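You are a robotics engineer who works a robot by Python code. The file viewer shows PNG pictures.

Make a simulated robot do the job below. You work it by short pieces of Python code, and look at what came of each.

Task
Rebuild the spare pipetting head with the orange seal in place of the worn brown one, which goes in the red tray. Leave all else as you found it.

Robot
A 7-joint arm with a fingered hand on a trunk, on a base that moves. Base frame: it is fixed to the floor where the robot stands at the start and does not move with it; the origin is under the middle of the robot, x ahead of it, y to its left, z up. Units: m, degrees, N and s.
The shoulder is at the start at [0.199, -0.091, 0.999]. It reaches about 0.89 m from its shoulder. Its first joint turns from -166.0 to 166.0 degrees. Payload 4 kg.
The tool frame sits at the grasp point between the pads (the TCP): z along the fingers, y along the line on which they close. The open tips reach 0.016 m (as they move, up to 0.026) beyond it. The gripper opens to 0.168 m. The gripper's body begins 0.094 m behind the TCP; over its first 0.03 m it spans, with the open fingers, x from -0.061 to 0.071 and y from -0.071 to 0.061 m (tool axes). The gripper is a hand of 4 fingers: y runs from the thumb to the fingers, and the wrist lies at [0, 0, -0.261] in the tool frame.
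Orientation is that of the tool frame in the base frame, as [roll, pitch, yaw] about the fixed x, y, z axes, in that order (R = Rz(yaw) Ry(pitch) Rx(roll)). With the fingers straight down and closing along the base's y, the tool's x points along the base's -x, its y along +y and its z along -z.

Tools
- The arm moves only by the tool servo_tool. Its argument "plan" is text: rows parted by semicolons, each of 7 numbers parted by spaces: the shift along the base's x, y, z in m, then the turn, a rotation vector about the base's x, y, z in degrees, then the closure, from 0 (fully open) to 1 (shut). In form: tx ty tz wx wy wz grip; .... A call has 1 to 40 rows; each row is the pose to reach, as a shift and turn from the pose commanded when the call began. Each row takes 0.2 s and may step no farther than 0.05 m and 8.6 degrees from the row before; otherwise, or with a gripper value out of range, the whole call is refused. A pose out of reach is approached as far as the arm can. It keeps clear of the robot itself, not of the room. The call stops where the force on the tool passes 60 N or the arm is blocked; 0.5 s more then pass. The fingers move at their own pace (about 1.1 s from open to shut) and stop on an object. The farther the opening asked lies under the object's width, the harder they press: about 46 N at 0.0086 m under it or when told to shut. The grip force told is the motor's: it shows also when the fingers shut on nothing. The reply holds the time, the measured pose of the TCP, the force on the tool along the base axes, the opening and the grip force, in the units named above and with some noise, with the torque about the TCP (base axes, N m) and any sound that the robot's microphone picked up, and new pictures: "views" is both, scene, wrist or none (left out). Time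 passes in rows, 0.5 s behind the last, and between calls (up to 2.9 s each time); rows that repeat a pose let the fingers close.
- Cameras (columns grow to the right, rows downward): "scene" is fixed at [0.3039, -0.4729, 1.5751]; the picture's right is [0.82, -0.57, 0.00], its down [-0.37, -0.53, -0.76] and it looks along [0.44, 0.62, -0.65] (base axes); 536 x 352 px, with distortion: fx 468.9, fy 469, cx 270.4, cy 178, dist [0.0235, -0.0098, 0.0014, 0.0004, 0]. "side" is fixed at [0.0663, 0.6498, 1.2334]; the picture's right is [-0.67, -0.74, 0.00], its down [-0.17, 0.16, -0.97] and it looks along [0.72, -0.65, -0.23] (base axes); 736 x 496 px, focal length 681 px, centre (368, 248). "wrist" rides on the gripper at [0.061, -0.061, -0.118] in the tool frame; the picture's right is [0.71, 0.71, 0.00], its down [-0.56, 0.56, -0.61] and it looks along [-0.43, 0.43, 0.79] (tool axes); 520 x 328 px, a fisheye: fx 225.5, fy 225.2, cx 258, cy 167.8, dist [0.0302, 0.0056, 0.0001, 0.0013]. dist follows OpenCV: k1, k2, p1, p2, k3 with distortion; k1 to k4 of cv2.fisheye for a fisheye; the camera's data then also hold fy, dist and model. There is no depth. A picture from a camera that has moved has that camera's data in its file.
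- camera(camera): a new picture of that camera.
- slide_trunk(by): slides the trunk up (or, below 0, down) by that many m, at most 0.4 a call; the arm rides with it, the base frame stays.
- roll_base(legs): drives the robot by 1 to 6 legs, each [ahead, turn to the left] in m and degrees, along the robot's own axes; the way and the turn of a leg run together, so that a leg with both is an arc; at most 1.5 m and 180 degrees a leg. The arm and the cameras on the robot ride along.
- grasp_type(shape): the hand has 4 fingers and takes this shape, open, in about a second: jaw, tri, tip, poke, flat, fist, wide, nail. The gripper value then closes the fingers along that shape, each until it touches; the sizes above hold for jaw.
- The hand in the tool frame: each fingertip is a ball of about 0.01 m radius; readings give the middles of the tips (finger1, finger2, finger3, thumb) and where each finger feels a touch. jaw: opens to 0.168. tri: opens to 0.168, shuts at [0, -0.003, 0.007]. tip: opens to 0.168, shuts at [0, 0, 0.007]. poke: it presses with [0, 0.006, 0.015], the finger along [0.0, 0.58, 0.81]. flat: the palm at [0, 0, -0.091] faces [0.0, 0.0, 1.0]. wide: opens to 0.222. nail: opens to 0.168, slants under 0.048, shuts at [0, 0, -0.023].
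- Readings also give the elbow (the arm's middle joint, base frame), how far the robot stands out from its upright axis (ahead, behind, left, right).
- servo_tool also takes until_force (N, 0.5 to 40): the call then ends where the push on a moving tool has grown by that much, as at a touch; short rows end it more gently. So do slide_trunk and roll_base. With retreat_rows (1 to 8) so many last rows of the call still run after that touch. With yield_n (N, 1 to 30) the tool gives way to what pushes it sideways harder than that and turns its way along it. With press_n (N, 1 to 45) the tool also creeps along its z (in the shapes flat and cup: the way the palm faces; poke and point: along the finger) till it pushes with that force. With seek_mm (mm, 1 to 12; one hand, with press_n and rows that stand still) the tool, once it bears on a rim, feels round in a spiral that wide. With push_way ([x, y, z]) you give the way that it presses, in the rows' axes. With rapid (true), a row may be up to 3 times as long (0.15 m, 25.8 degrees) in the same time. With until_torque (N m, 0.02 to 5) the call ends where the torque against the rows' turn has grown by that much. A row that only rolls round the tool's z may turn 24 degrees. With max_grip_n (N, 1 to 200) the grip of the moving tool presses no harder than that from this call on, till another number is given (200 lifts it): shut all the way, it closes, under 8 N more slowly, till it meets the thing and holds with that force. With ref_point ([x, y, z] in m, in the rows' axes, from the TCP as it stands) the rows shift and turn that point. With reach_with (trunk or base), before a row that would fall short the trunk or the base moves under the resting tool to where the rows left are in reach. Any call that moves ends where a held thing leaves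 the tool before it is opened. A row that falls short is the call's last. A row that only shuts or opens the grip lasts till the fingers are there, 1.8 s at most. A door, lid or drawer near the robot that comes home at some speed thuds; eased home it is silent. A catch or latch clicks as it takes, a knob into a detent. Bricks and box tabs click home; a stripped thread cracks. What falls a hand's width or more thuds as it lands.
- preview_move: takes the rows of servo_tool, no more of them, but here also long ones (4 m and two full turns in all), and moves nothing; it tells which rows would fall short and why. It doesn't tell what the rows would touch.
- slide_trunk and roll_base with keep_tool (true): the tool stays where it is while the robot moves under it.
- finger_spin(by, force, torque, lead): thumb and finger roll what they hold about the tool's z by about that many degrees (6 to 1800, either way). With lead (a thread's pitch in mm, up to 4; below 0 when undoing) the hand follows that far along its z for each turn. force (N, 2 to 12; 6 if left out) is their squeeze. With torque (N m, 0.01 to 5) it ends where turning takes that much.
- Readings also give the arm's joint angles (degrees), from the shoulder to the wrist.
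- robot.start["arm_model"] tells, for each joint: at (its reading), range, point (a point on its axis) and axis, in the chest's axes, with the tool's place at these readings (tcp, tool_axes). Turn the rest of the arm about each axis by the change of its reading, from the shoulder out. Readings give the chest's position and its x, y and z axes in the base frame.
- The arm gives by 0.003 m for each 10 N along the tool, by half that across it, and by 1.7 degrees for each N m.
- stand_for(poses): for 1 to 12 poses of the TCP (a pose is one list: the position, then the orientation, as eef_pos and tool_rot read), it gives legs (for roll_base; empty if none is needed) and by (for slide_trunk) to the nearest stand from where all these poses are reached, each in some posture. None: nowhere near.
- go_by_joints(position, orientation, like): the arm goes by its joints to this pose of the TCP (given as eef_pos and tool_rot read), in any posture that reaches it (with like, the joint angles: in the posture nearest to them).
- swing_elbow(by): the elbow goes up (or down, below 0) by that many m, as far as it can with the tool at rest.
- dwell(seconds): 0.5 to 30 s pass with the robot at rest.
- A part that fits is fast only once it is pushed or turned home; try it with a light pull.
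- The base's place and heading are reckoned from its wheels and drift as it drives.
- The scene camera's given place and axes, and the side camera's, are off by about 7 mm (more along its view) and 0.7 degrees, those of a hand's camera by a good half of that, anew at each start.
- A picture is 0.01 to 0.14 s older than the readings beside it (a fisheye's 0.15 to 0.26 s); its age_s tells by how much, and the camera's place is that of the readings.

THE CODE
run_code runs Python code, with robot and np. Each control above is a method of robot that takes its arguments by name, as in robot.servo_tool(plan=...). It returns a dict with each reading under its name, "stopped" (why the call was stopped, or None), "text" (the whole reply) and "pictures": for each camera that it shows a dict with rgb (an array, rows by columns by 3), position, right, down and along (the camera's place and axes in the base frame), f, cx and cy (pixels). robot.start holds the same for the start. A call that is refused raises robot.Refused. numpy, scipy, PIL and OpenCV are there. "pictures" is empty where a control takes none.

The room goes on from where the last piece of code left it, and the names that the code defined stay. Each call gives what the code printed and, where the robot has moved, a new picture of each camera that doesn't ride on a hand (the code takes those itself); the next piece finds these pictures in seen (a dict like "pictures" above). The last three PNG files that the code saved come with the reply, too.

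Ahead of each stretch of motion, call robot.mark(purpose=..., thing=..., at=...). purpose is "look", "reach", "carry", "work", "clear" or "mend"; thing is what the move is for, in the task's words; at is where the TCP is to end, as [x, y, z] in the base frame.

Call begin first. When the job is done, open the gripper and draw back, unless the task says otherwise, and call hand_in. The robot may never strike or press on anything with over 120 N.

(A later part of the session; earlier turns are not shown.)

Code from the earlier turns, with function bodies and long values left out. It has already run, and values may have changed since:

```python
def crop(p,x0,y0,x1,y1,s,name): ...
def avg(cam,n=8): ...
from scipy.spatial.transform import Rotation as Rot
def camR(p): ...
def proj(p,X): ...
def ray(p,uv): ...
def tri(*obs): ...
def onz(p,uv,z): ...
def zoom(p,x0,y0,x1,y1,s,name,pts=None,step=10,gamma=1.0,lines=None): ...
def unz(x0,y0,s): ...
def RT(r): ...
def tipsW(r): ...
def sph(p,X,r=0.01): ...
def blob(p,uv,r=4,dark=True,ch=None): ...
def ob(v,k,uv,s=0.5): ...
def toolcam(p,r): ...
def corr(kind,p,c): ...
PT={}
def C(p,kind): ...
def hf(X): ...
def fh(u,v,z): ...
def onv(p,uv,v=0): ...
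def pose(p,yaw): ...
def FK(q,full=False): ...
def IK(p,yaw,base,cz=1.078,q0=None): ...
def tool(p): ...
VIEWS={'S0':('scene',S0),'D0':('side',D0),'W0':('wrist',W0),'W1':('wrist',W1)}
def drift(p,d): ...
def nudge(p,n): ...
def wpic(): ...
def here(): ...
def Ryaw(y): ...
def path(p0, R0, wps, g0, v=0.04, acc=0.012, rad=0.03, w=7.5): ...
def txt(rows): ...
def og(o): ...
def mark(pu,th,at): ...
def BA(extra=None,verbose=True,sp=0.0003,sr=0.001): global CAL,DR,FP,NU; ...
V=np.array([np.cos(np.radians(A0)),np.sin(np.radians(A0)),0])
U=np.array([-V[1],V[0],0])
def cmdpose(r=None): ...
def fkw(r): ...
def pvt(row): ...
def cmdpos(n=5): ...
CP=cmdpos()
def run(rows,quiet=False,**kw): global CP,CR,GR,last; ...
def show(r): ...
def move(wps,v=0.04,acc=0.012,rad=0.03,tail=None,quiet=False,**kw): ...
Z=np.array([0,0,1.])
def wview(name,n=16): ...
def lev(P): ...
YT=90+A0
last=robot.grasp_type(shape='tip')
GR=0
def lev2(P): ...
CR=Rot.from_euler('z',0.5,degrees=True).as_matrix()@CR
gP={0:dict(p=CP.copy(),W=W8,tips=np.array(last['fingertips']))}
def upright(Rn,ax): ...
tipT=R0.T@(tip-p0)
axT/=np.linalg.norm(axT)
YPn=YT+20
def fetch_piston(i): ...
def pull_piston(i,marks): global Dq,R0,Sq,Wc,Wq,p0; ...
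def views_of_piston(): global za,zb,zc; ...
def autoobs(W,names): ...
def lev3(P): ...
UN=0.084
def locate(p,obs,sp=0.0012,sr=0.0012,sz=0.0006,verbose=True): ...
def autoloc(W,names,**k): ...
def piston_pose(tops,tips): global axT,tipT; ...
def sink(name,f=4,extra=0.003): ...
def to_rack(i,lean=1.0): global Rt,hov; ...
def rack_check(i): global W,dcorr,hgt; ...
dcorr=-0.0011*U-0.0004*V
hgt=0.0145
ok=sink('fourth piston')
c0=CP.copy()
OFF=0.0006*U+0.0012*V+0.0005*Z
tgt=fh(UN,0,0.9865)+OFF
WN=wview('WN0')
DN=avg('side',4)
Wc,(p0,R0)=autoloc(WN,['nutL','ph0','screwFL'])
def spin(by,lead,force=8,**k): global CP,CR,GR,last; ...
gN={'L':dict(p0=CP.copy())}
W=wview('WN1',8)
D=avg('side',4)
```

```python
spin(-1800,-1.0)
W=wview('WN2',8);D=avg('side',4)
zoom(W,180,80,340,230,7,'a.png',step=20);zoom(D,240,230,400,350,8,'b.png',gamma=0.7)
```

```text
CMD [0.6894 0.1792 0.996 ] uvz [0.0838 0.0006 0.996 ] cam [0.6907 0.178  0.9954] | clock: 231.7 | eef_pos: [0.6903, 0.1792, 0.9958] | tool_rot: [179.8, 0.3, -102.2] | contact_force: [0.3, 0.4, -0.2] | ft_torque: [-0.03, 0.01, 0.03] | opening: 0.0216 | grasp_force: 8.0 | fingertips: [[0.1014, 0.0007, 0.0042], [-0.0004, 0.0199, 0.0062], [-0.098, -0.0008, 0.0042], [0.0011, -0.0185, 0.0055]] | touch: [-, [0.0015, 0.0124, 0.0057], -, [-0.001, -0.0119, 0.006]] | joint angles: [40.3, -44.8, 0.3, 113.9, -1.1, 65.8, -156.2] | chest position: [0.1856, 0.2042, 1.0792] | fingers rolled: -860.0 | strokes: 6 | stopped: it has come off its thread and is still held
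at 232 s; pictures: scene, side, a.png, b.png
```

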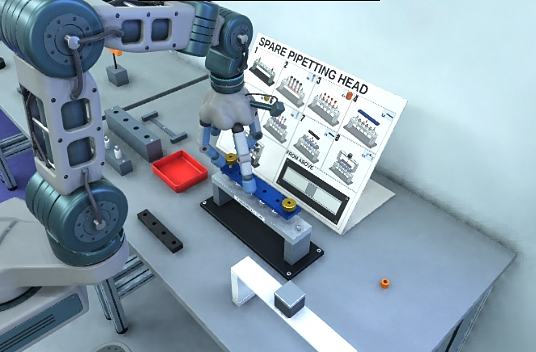

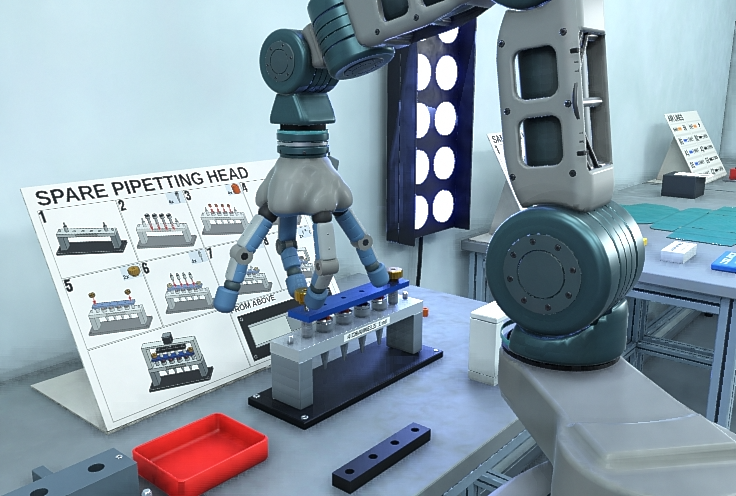

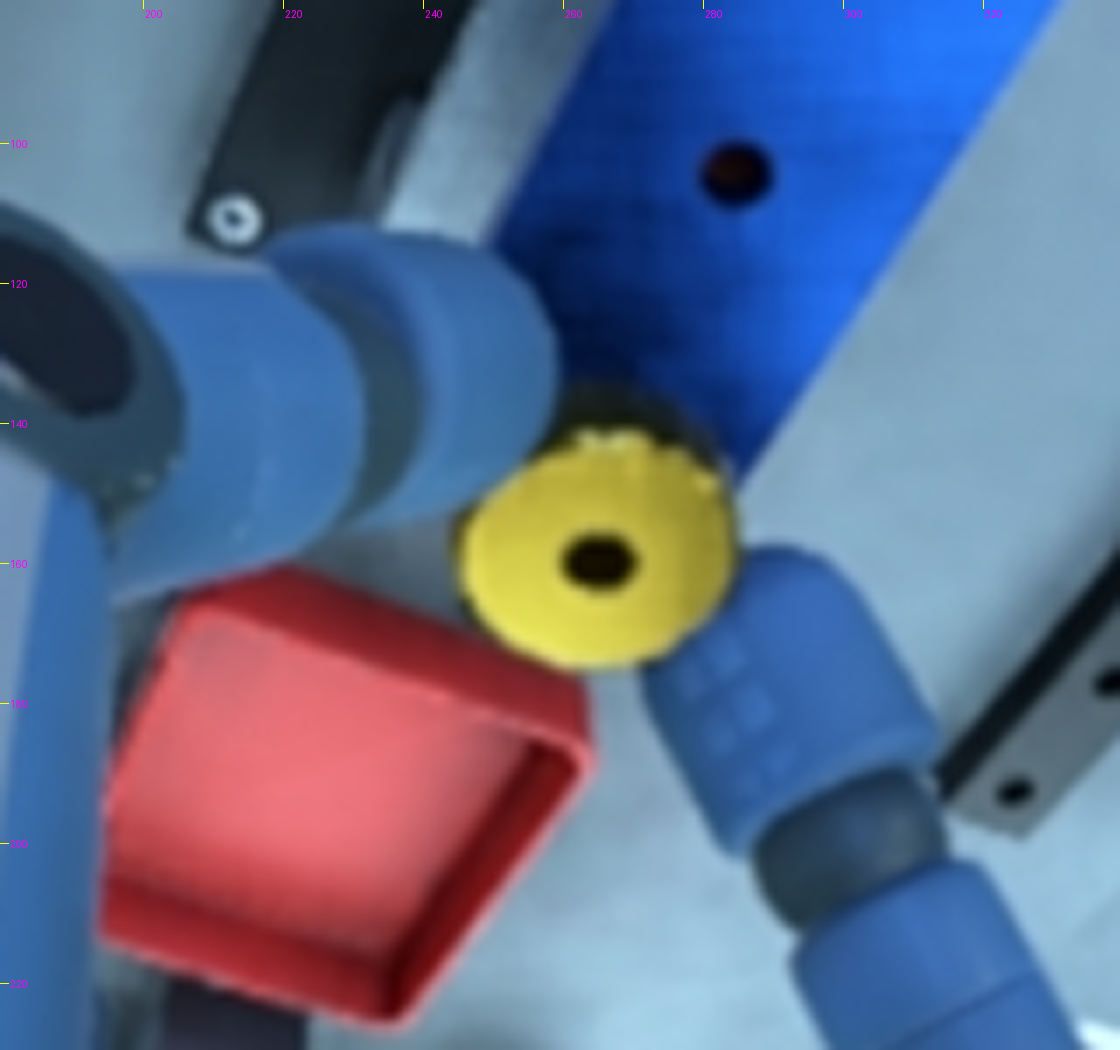

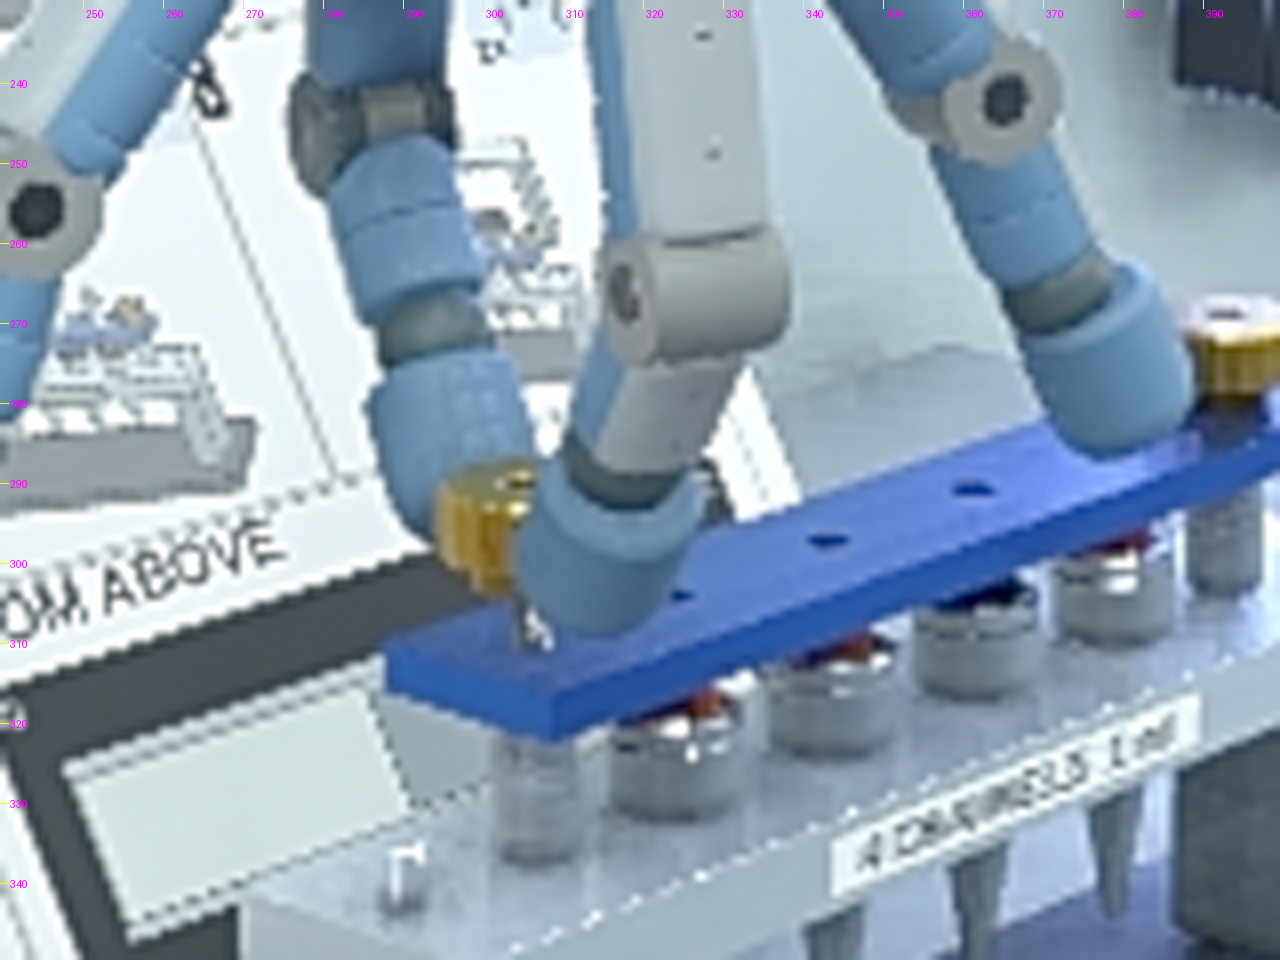

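```python
def resync():
    global CR
    y=last['tool_rot'][2];y0=Rot.from_matrix(CR).as_euler('xyz',degrees=True)[2]
    CR=Rot.from_euler('z',y-y0,degrees=True).as_matrix()@CR
resync();GR=1.0
gN['L']['off']=CP.copy();gN['L']['W']=W
YN=YT+10
def park_nut(s,u,name):
    NP_=fh(u,-0.107,0.8686);c0=CP.copy();y=Rot.from_matrix(CR).as_euler('xyz',degrees=True)[2]%360
    mark('carry',name,NP_)
    move([(c0+Z*0.028,None,None,0.02),(NP_*[1,1,0]+Z*1.02,YN+(y-YN)*0.08),(NP_+Z*0.1,YN),(NP_+Z*0.006,None,None,0.025)],rad=0.02,max_grip_n=10)
    move([(NP_-Z*0.005,)],v=0.002,until_force=2.5)
    gN[s]['park']=CP.copy();gN[s]['Wp']=wview('WNp'+s,8);zoom(gN[s]['Wp'],130,20,400,260,5,'a.png',step=20)
rows=path(CP,CR,[(CP+Z*0.028,None,None,0.02),(fh(0.015,-0.107,1.02),YN+12),(fh(0.015,-0.107,0.9686),YN),(fh(0.015,-0.107,0.8746),None,None,0.025)],GR,rad=0.02);print(len(rows),np.round(rows[[3,10,20,-1]],3))
park_nut('L',0.015,'left brass nut')
```

```text
29 [[  -0.009   -0.008    0.028   -0.      -0.     -13.08     1.   ]
 [  -0.045   -0.038    0.026   -0.      -0.     -63.486    1.   ]
 [  -0.092   -0.078    0.021   -0.      -0.    -131.561    1.   ]
 [  -0.098   -0.082   -0.121   -0.      -0.    -150.45     1.   ]]
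CMD [0.5914 0.0972 0.8746] uvz [ 0.015  -0.107   0.8746] cam [0.5902 0.0954 0.8738] | clock: 237.9 | eef_pos: [0.5913, 0.0971, 0.8743] | tool_rot: [179.9, 0.4, 107.6] | contact_force: [-0.2, 0.8, -0.6] | ft_torque: [0.0, -0.02, -0.02] | opening: 0.0223 | grasp_force: 9.9 | fingertips: [[0.1014, 0.0007, 0.0042], [-0.0004, 0.0199, 0.0062], [-0.097, -0.0003, 0.0056], [0.0011, -0.0185, 0.0055]] | touch: [-, [-0.0006, 0.0132, 0.0052], -, [0.0002, -0.0116, 0.0058]] | joint angles: [46.9, -39.8, -3.7, 147.1, 0.4, 36.3, -19.0] | joints allow a turn about the tool's z of: [190.0, -160.0] | chest position: [0.1856, 0.2053, 1.08]
CMD [0.5915 0.0972 0.8674] uvz [ 0.0151 -0.1069  0.8674] cam [0.591  0.0969 0.8673] | clock: 239.6 | eef_pos: [0.5915, 0.0972, 0.8678] | tool_rot: [179.7, 0.4, 107.7] | contact_force: [0.3, 0.0, -0.6] | ft_torque: [0.0, 0.03, 0.01] | opening: 0.0224 | grasp_force: 9.9 | fingertips: [[0.1014, 0.0007, 0.0042], [-0.0004, 0.0199, 0.0062], [-0.097, -0.0003, 0.0056], [0.0011, -0.0185, 0.0055]] | touch: [-, [-0.0003, 0.0133, 0.0049], -, [0.0005, -0.0116, 0.0066]] | joint angles: [53.5, -49.9, 0.4, 144.2, 0.4, 35.0, -15.4] | joints allow a turn about the tool's z of: [190.0, -160.0] | chest position: [0.1855, 0.205, 1.0798] | stopped in row 6: the force on the tool changed by as much as was asked; the commanded pose now lies on the row's line, as far along as the tool got
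at 240 s; pictures: scene, side, a.png
```

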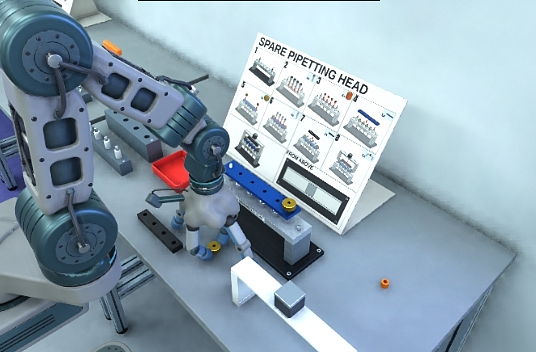

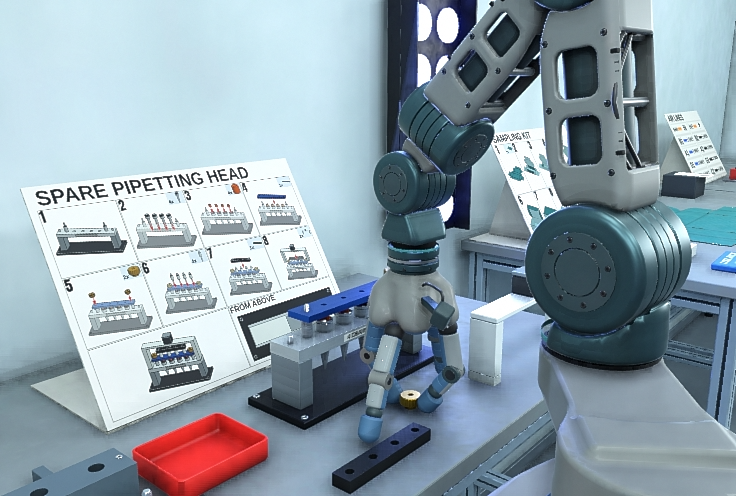

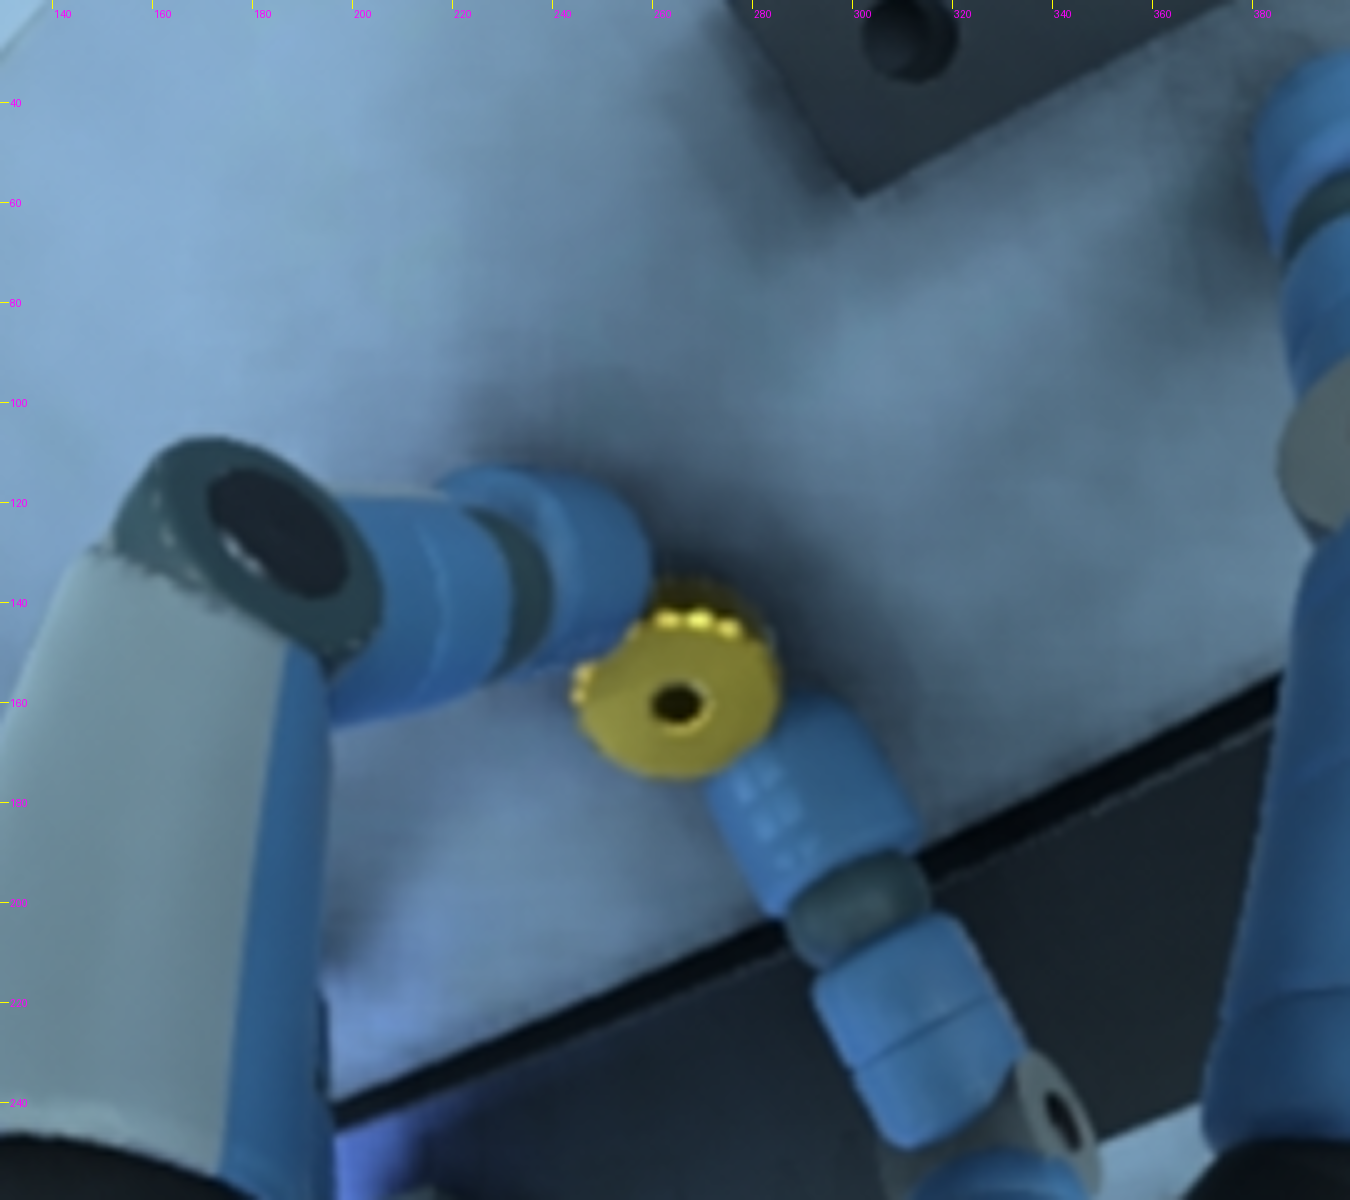

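```python
c0=CP.copy();mark('clear','left brass nut',c0+Z*0.04)
run([[0,0,0,0,0,0,og(0.04)]],quiet=True)
tgt=fh(-UN,0,0.9865)+0.0005*U+0.0007*V+0.0005*Z
mark('reach','right brass nut',tgt)
move([(c0+Z*0.15,None,None,0.035),(tgt+Z*0.042,YN-50),(tgt,None,None,0.016)],rad=0.028)
WN=wview('WN3');Wc,(p0,R0)=autoloc(WN,['nutR','ph3','ph2']);print('actual',hf(p0))
zoom(WN,130,20,400,260,5,'a.png',step=20,pts=proj(Wc,[PT['nutR'],PT['ph3'],p0+R0@[0,0,p0[2]-0.9848]]))
D=avg('side',4);zoom(D,280,230,440,350,8,'b.png',gamma=0.7)
```

```text
CMD [0.7109 0.0132 0.987 ] uvz [-0.0835  0.0007  0.987 ] cam [0.7099 0.0141 0.9861] | clock: 244.5 | eef_pos: [0.7099, 0.0128, 0.9864] | tool_rot: [-180.0, 0.4, 57.5] | contact_force: [0.1, -0.8, -0.8] | ft_torque: [0.03, -0.03, 0.0] | opening: 0.0403 | grasp_force: 0.0 | fingertips: [[0.1237, 0.0002, -0.0129], [-0.0001, 0.0305, 0.0059], [-0.1237, 0.0002, -0.0117], [-0.0002, -0.0294, 0.0068]] | joint angles: [51.3, -32.7, 10.1, 104.0, 0.8, 66.0, 19.1] | joints allow a turn about the tool's z of: [160.0, -190.0] | chest position: [0.1855, 0.205, 1.0801]
nudge mm [0.2 0.  1.1] deg [0.   0.   0.01] res [array([0.1, 0.3]), array([-0. ,  0.4]), array([-0. , -0.5])]
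actual [-0.0833  0.0003  0.9876]
at 245 s; pictures: scene, side, a.png, b.png
```

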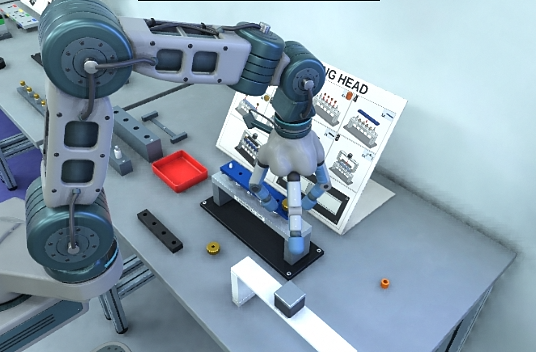

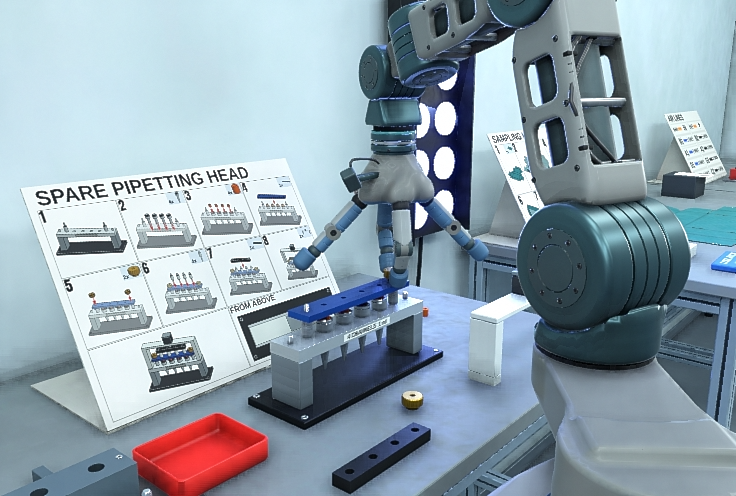

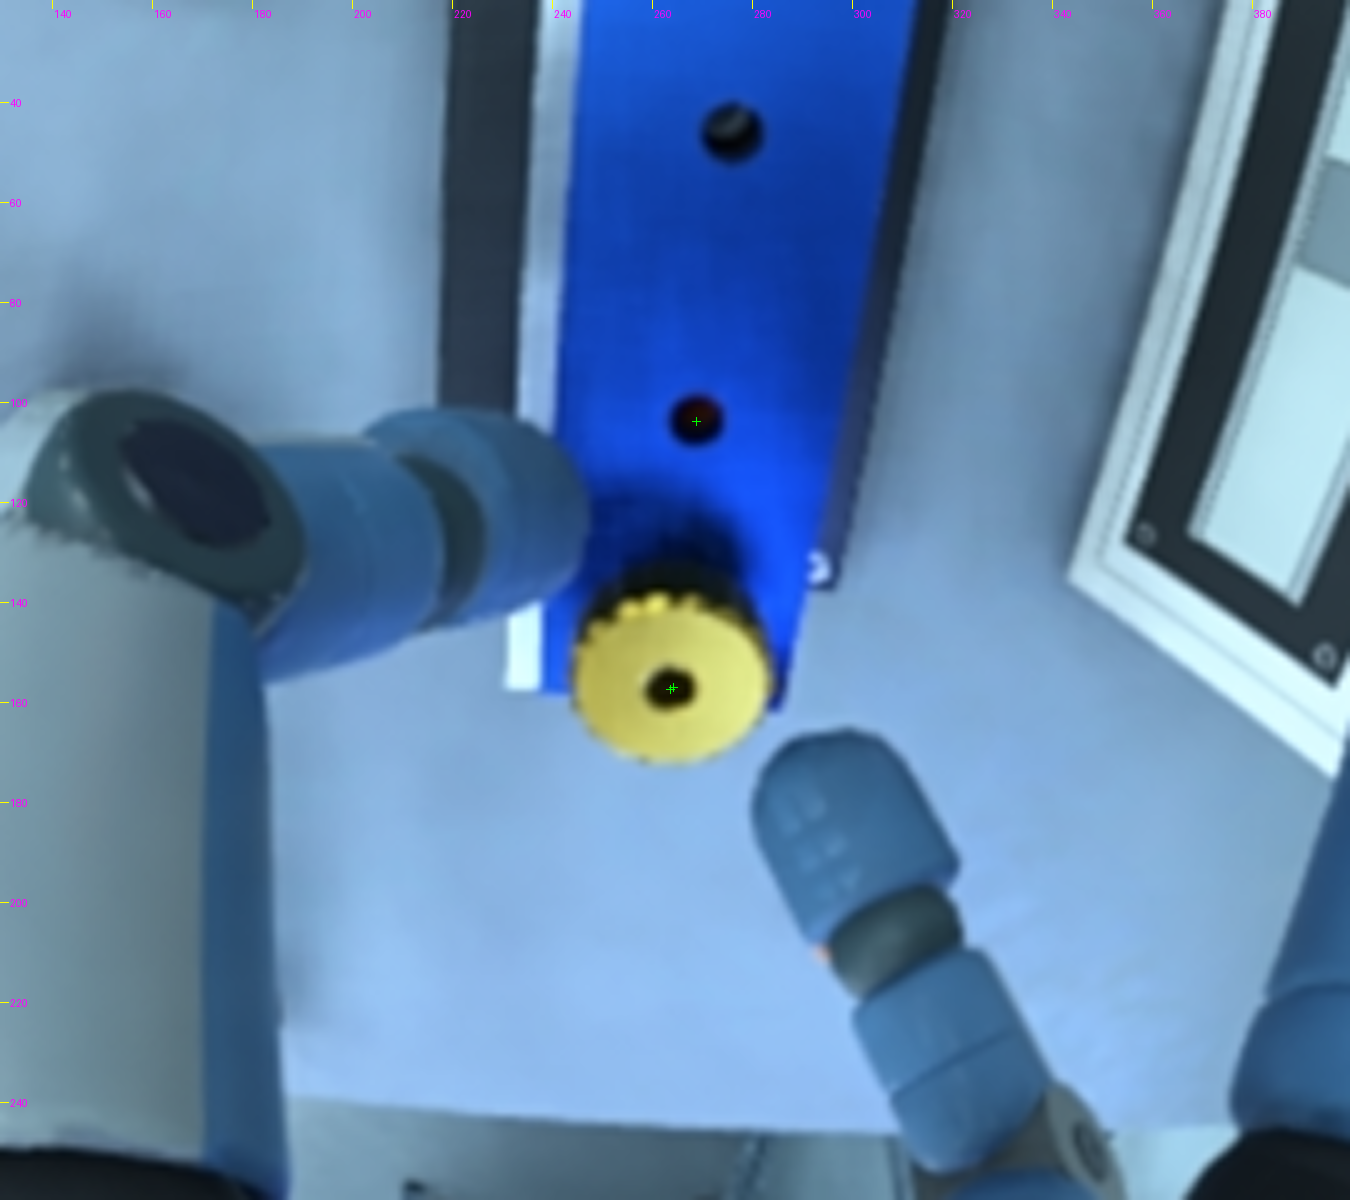

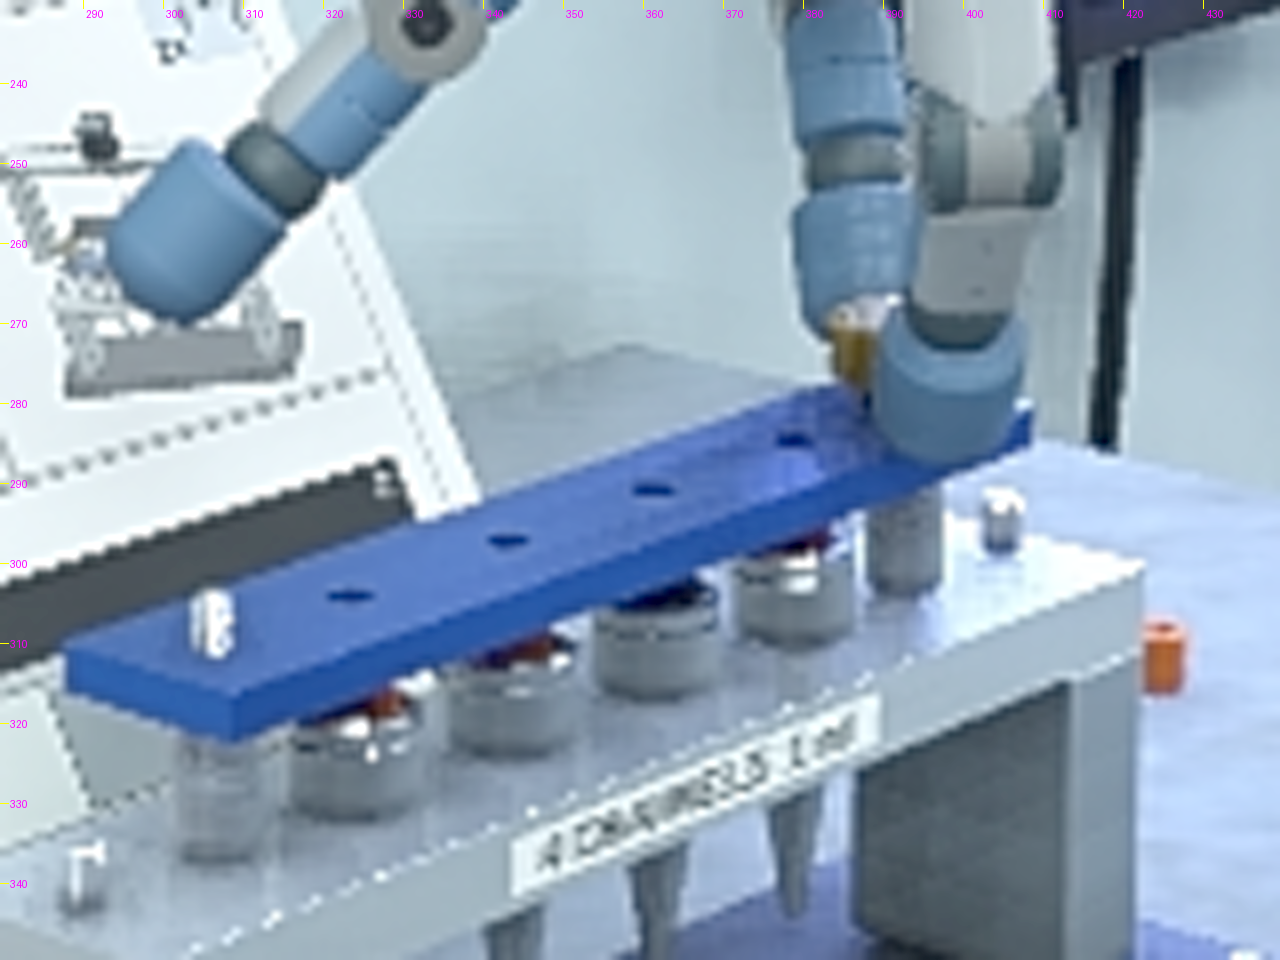

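```python
gN['R']=dict(p0=CP.copy())
mark('work','right brass nut',CP+Z*0.009)
spin(-1800,-1.0)
W=wview('WN4',8);D=avg('side',4)
zoom(W,180,80,340,230,7,'a.png',step=20);zoom(D,280,230,440,350,8,'b.png',gamma=0.7)
```

```text
CMD [0.7092 0.0131 0.9882] uvz [-0.0834 -0.001   0.9882] cam [0.709  0.0115 0.9894] | clock: 308.7 | eef_pos: [0.7088, 0.0129, 0.9884] | tool_rot: [-179.9, 0.1, -132.1] | contact_force: [-0.4, 0.5, -0.6] | mean force: [-0.15, -0.01, -0.3] | ft_torque: [0.01, 0.0, 0.03] | opening: 0.0371 | grasp_force: 0.1 | fingertips: [[0.1241, -0.0004, -0.0121], [-0.0007, 0.0283, 0.0074], [-0.1226, -0.0003, -0.012], [-0.0002, -0.0294, 0.0068]] | joint angles: [51.6, -32.5, 9.6, 104.1, -0.2, 66.0, -150.7] | chest position: [0.1855, 0.205, 1.08] | fingers rolled: -890.0 | strokes: 6
at 309 s; pictures: scene, side, a.png, b.png
```

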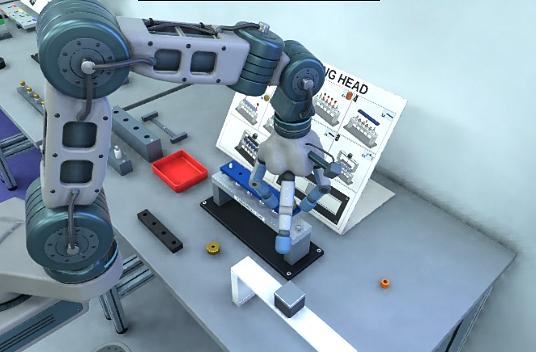

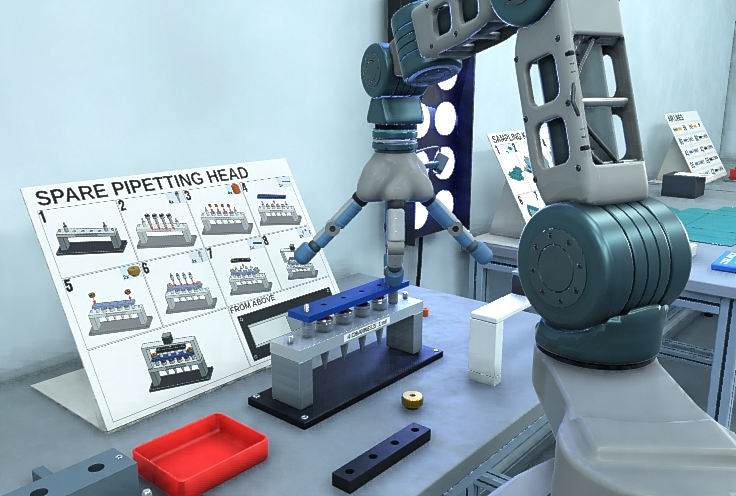

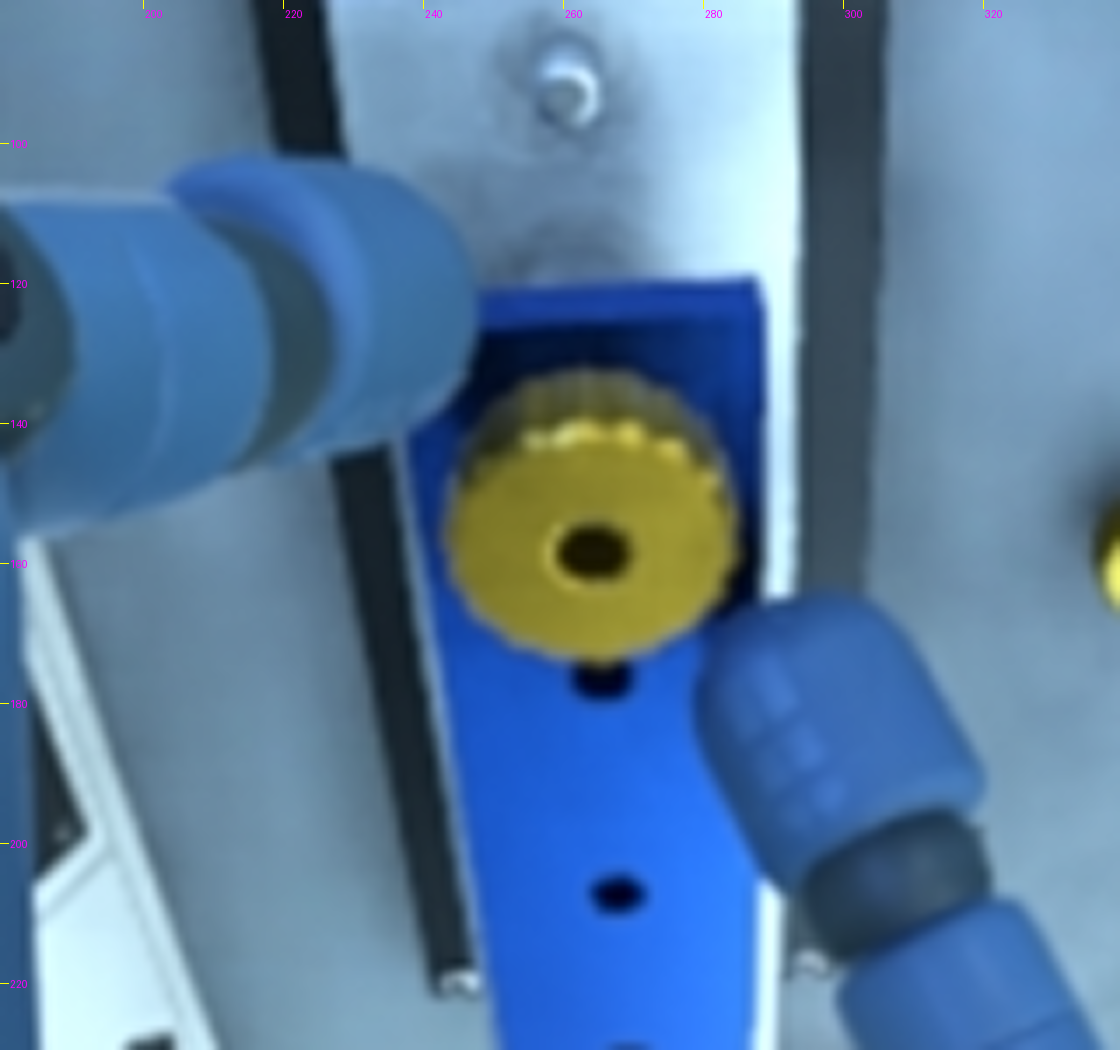

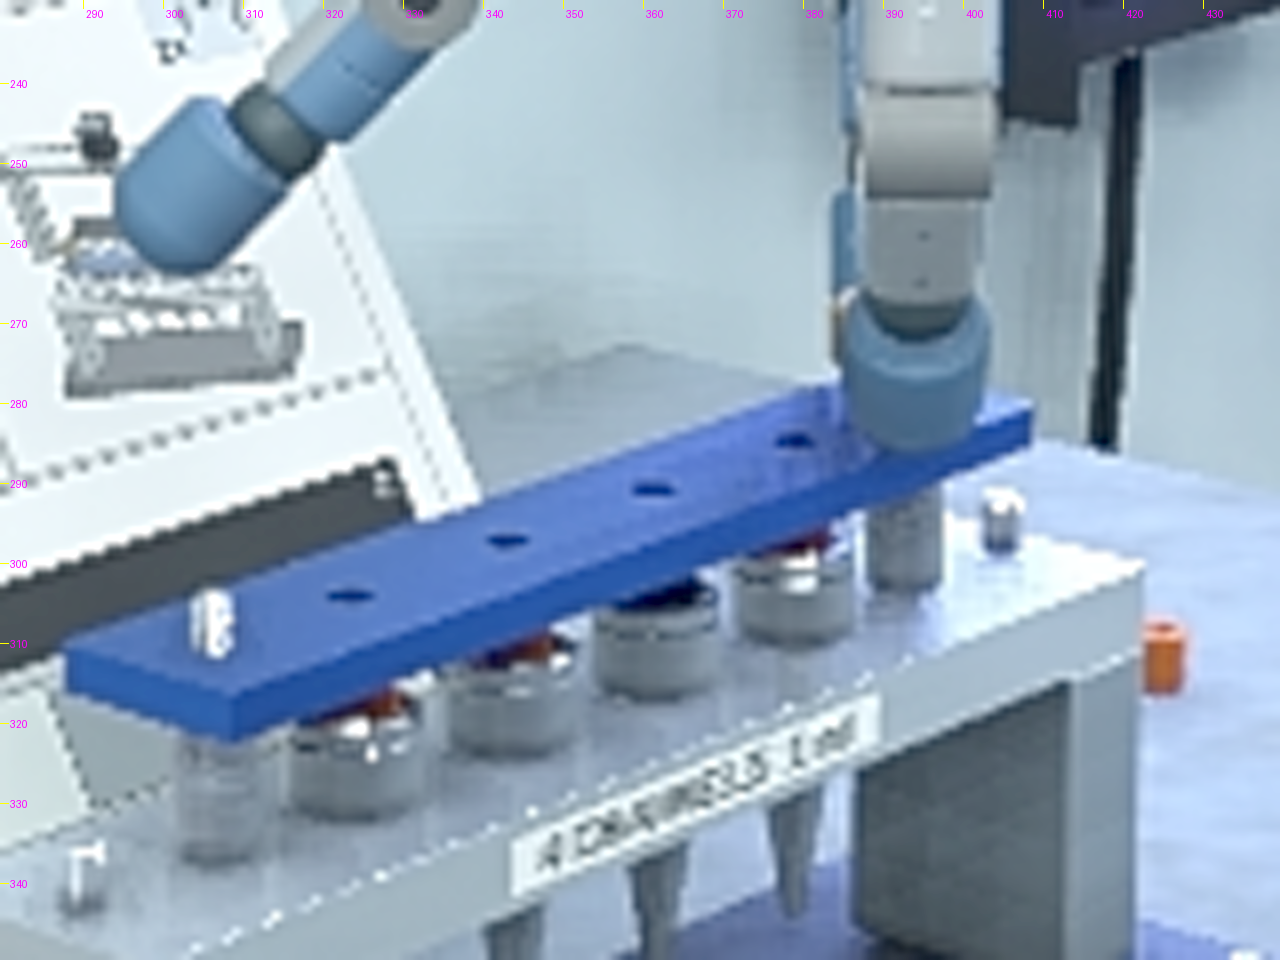

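```python
spin(-1080,-1.0)
W=wview('WN5',8);D=avg('side',4)
zoom(W,180,80,340,230,7,'a.png',step=20);zoom(D,280,230,440,350,8,'b.png',gamma=0.7)
```

```text
CMD [0.7101 0.0124 0.9945] uvz [-0.0842 -0.0001  0.9945] cam [0.7094 0.0099 0.9933] | clock: 365.7 | eef_pos: [0.7109, 0.0114, 0.9929] | tool_rot: [179.6, 0.1, -132.1] | contact_force: [0.0, -0.7, -1.2] | ft_torque: [-0.01, -0.03, 0.0] | opening: 0.0238 | grasp_force: 8.4 | fingertips: [[0.0979, -0.0002, 0.0052], [0.0005, 0.02, 0.0054], [-0.1089, -0.0008, -0.0005], [-0.0003, -0.0204, 0.0056]] | touch: [-, [0.0015, 0.0134, 0.0064], -, [-0.0001, -0.0132, 0.0055]] | joint angles: [46.7, -25.4, 8.6, 104.4, -0.5, 67.4, -152.6] | chest position: [0.1855, 0.205, 1.08] | fingers rolled: -720.0 | strokes: 5 | stopped: it has come off its thread and is still held
at 366 s; pictures: scene, side, a.png, b.png
```

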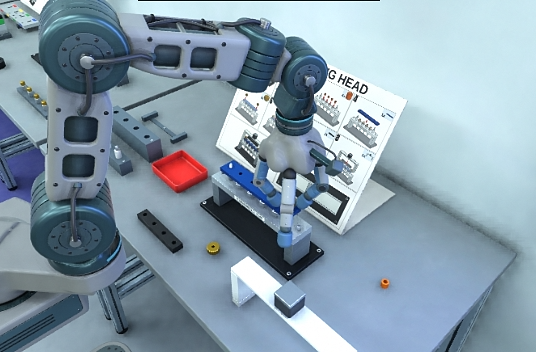

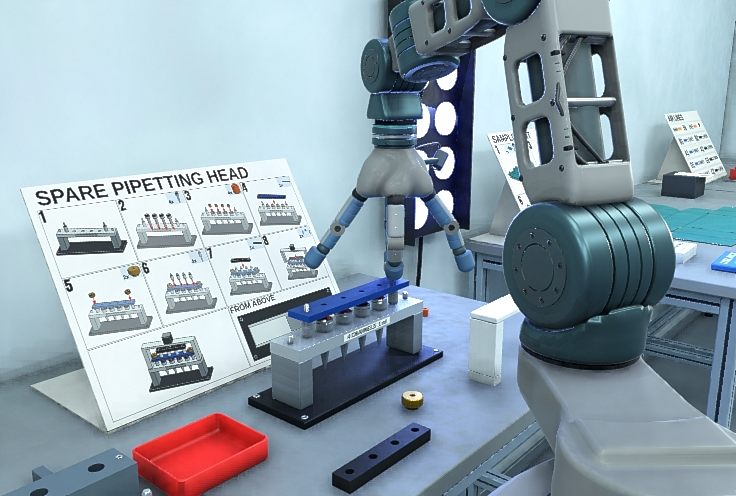

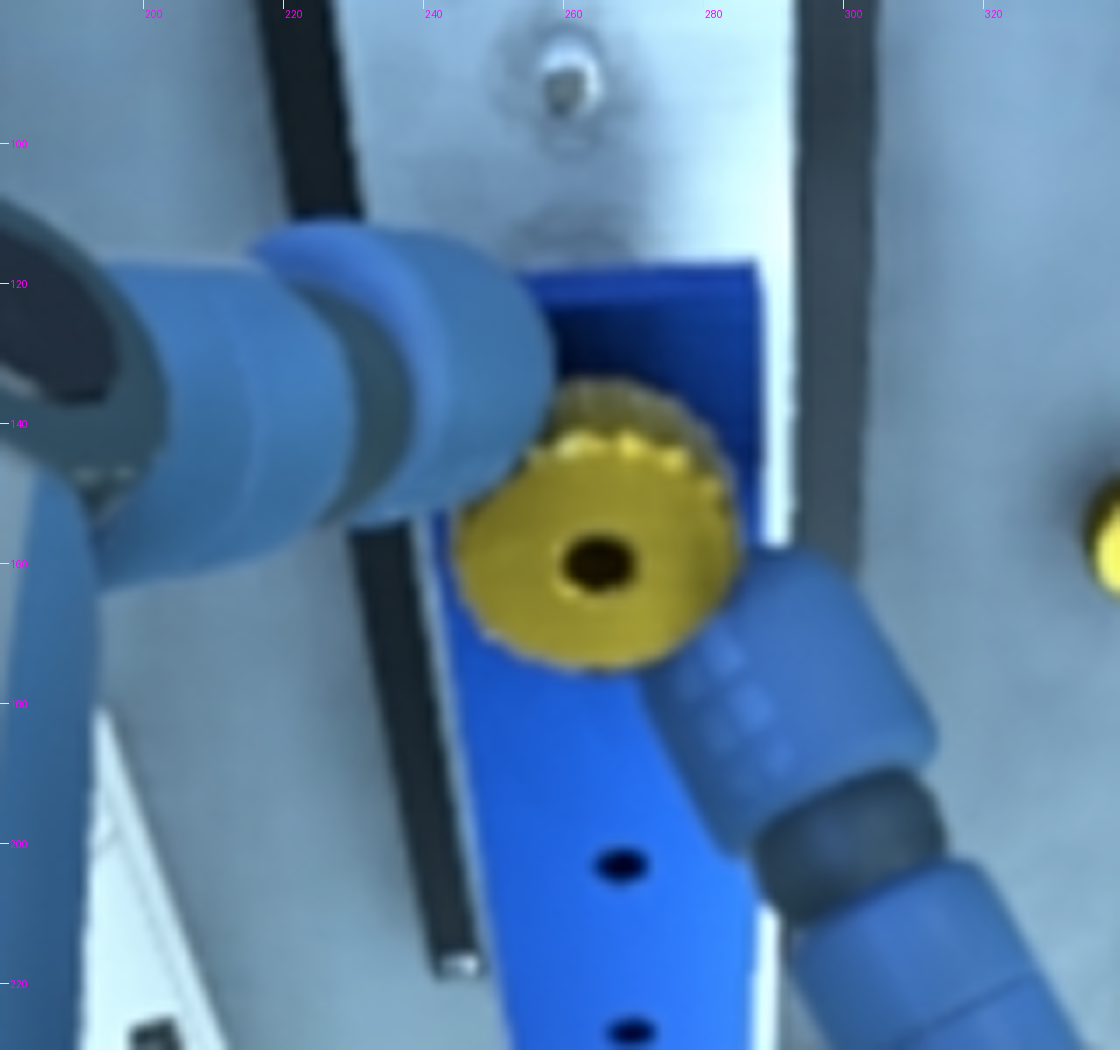

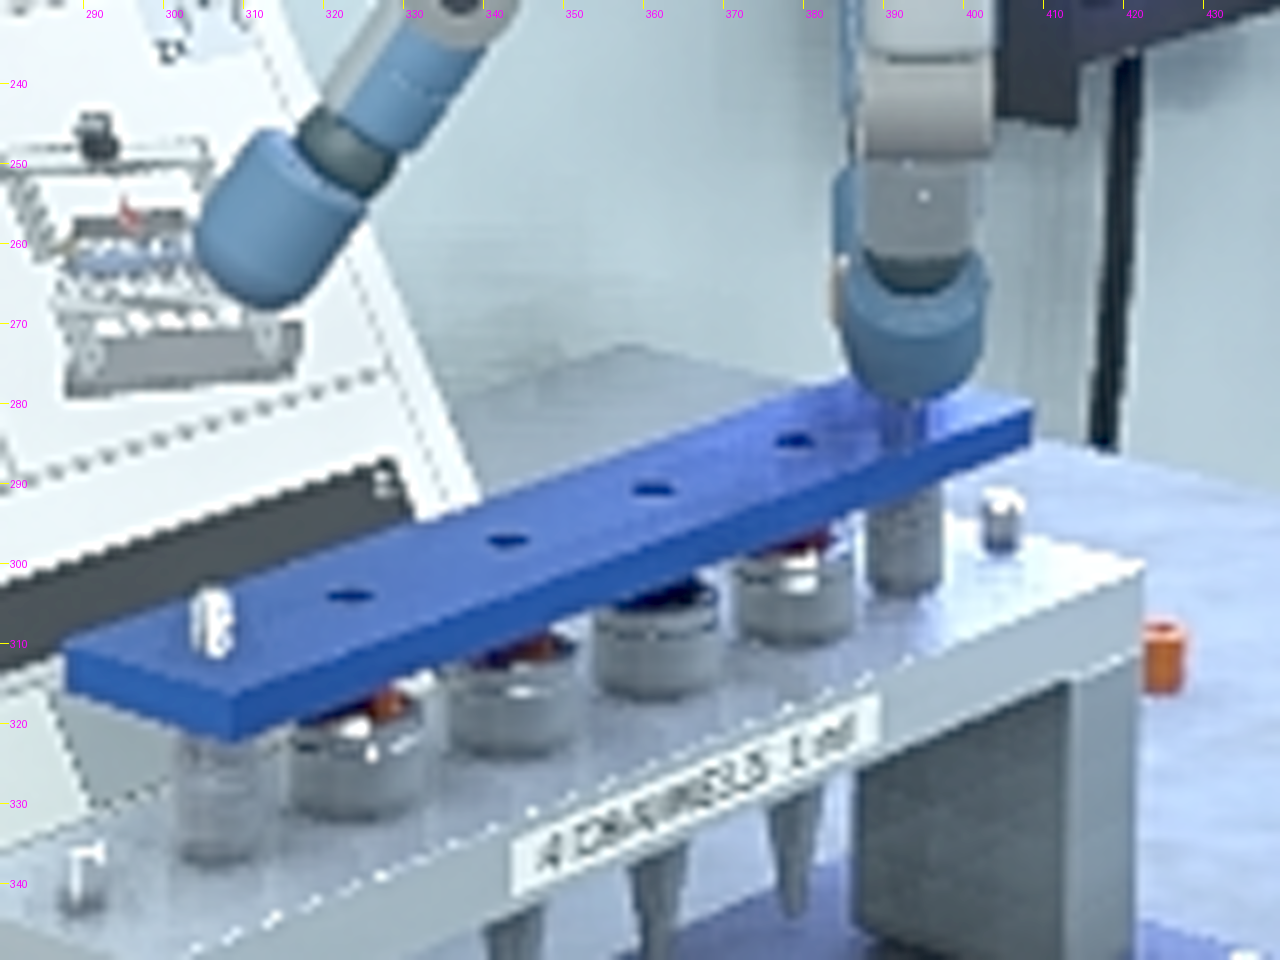

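```python
resync();GR=1.0
gN['R']['off']=CP.copy();gN['R']['W']=W
park_nut('R',-0.028,'right brass nut')
D=avg('side',4);zoom(D,340,300,520,440,7,'b.png',gamma=0.8)
```

```text
CMD [0.5969 0.0545 0.8746] uvz [-0.028  -0.107   0.8746] cam [0.5971 0.0528 0.8758] | clock: 371.0 | eef_pos: [0.5988, 0.0531, 0.8754] | tool_rot: [179.9, 0.2, 107.6] | contact_force: [-1.1, 0.1, 0.4] | ft_torque: [-0.01, -0.01, 0.02] | opening: 0.0234 | grasp_force: 10.1 | fingertips: [[0.0974, 0.0005, 0.0045], [0.0005, 0.02, 0.0054], [-0.1089, -0.0008, -0.0005], [0.0009, -0.0193, 0.0062]] | touch: [-, [0.0009, 0.0133, 0.0064], -, [0.0003, -0.0117, 0.0067]] | joint angles: [33.4, -5.9, -3.5, 146.6, 0.1, 36.8, -39.0] | joints allow a turn about the tool's z of: [220.0, -150.0] | chest position: [0.1857, 0.2037, 1.0779]
CMD [0.5969 0.0545 0.8668] uvz [-0.028  -0.107   0.8668] cam [0.5963 0.0538 0.8672] | clock: 372.6 | eef_pos: [0.5963, 0.0553, 0.8671] | tool_rot: [179.8, 0.2, 107.6] | contact_force: [-0.1, -0.7, 0.3] | ft_torque: [-0.02, -0.01, 0.0] | opening: 0.0236 | grasp_force: 9.8 | fingertips: [[0.0974, 0.0005, 0.0045], [0.0, 0.0197, 0.0057], [-0.1089, -0.0008, -0.0005], [0.0009, -0.0193, 0.0062]] | touch: [-, [0.0016, 0.0135, 0.0072], -, [0.0007, -0.0132, 0.0062]] | joint angles: [40.3, -17.7, -1.5, 146.6, 0.0, 34.7, -34.1] | joints allow a turn about the tool's z of: [200.0, -150.0] | chest position: [0.186, 0.2047, 1.0802] | stopped in row 6: the force on the tool changed by as much as was asked; the commanded pose now lies on the row's line, as far along as the tool got
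at 373 s; pictures: scene, side, a.png, b.png
```

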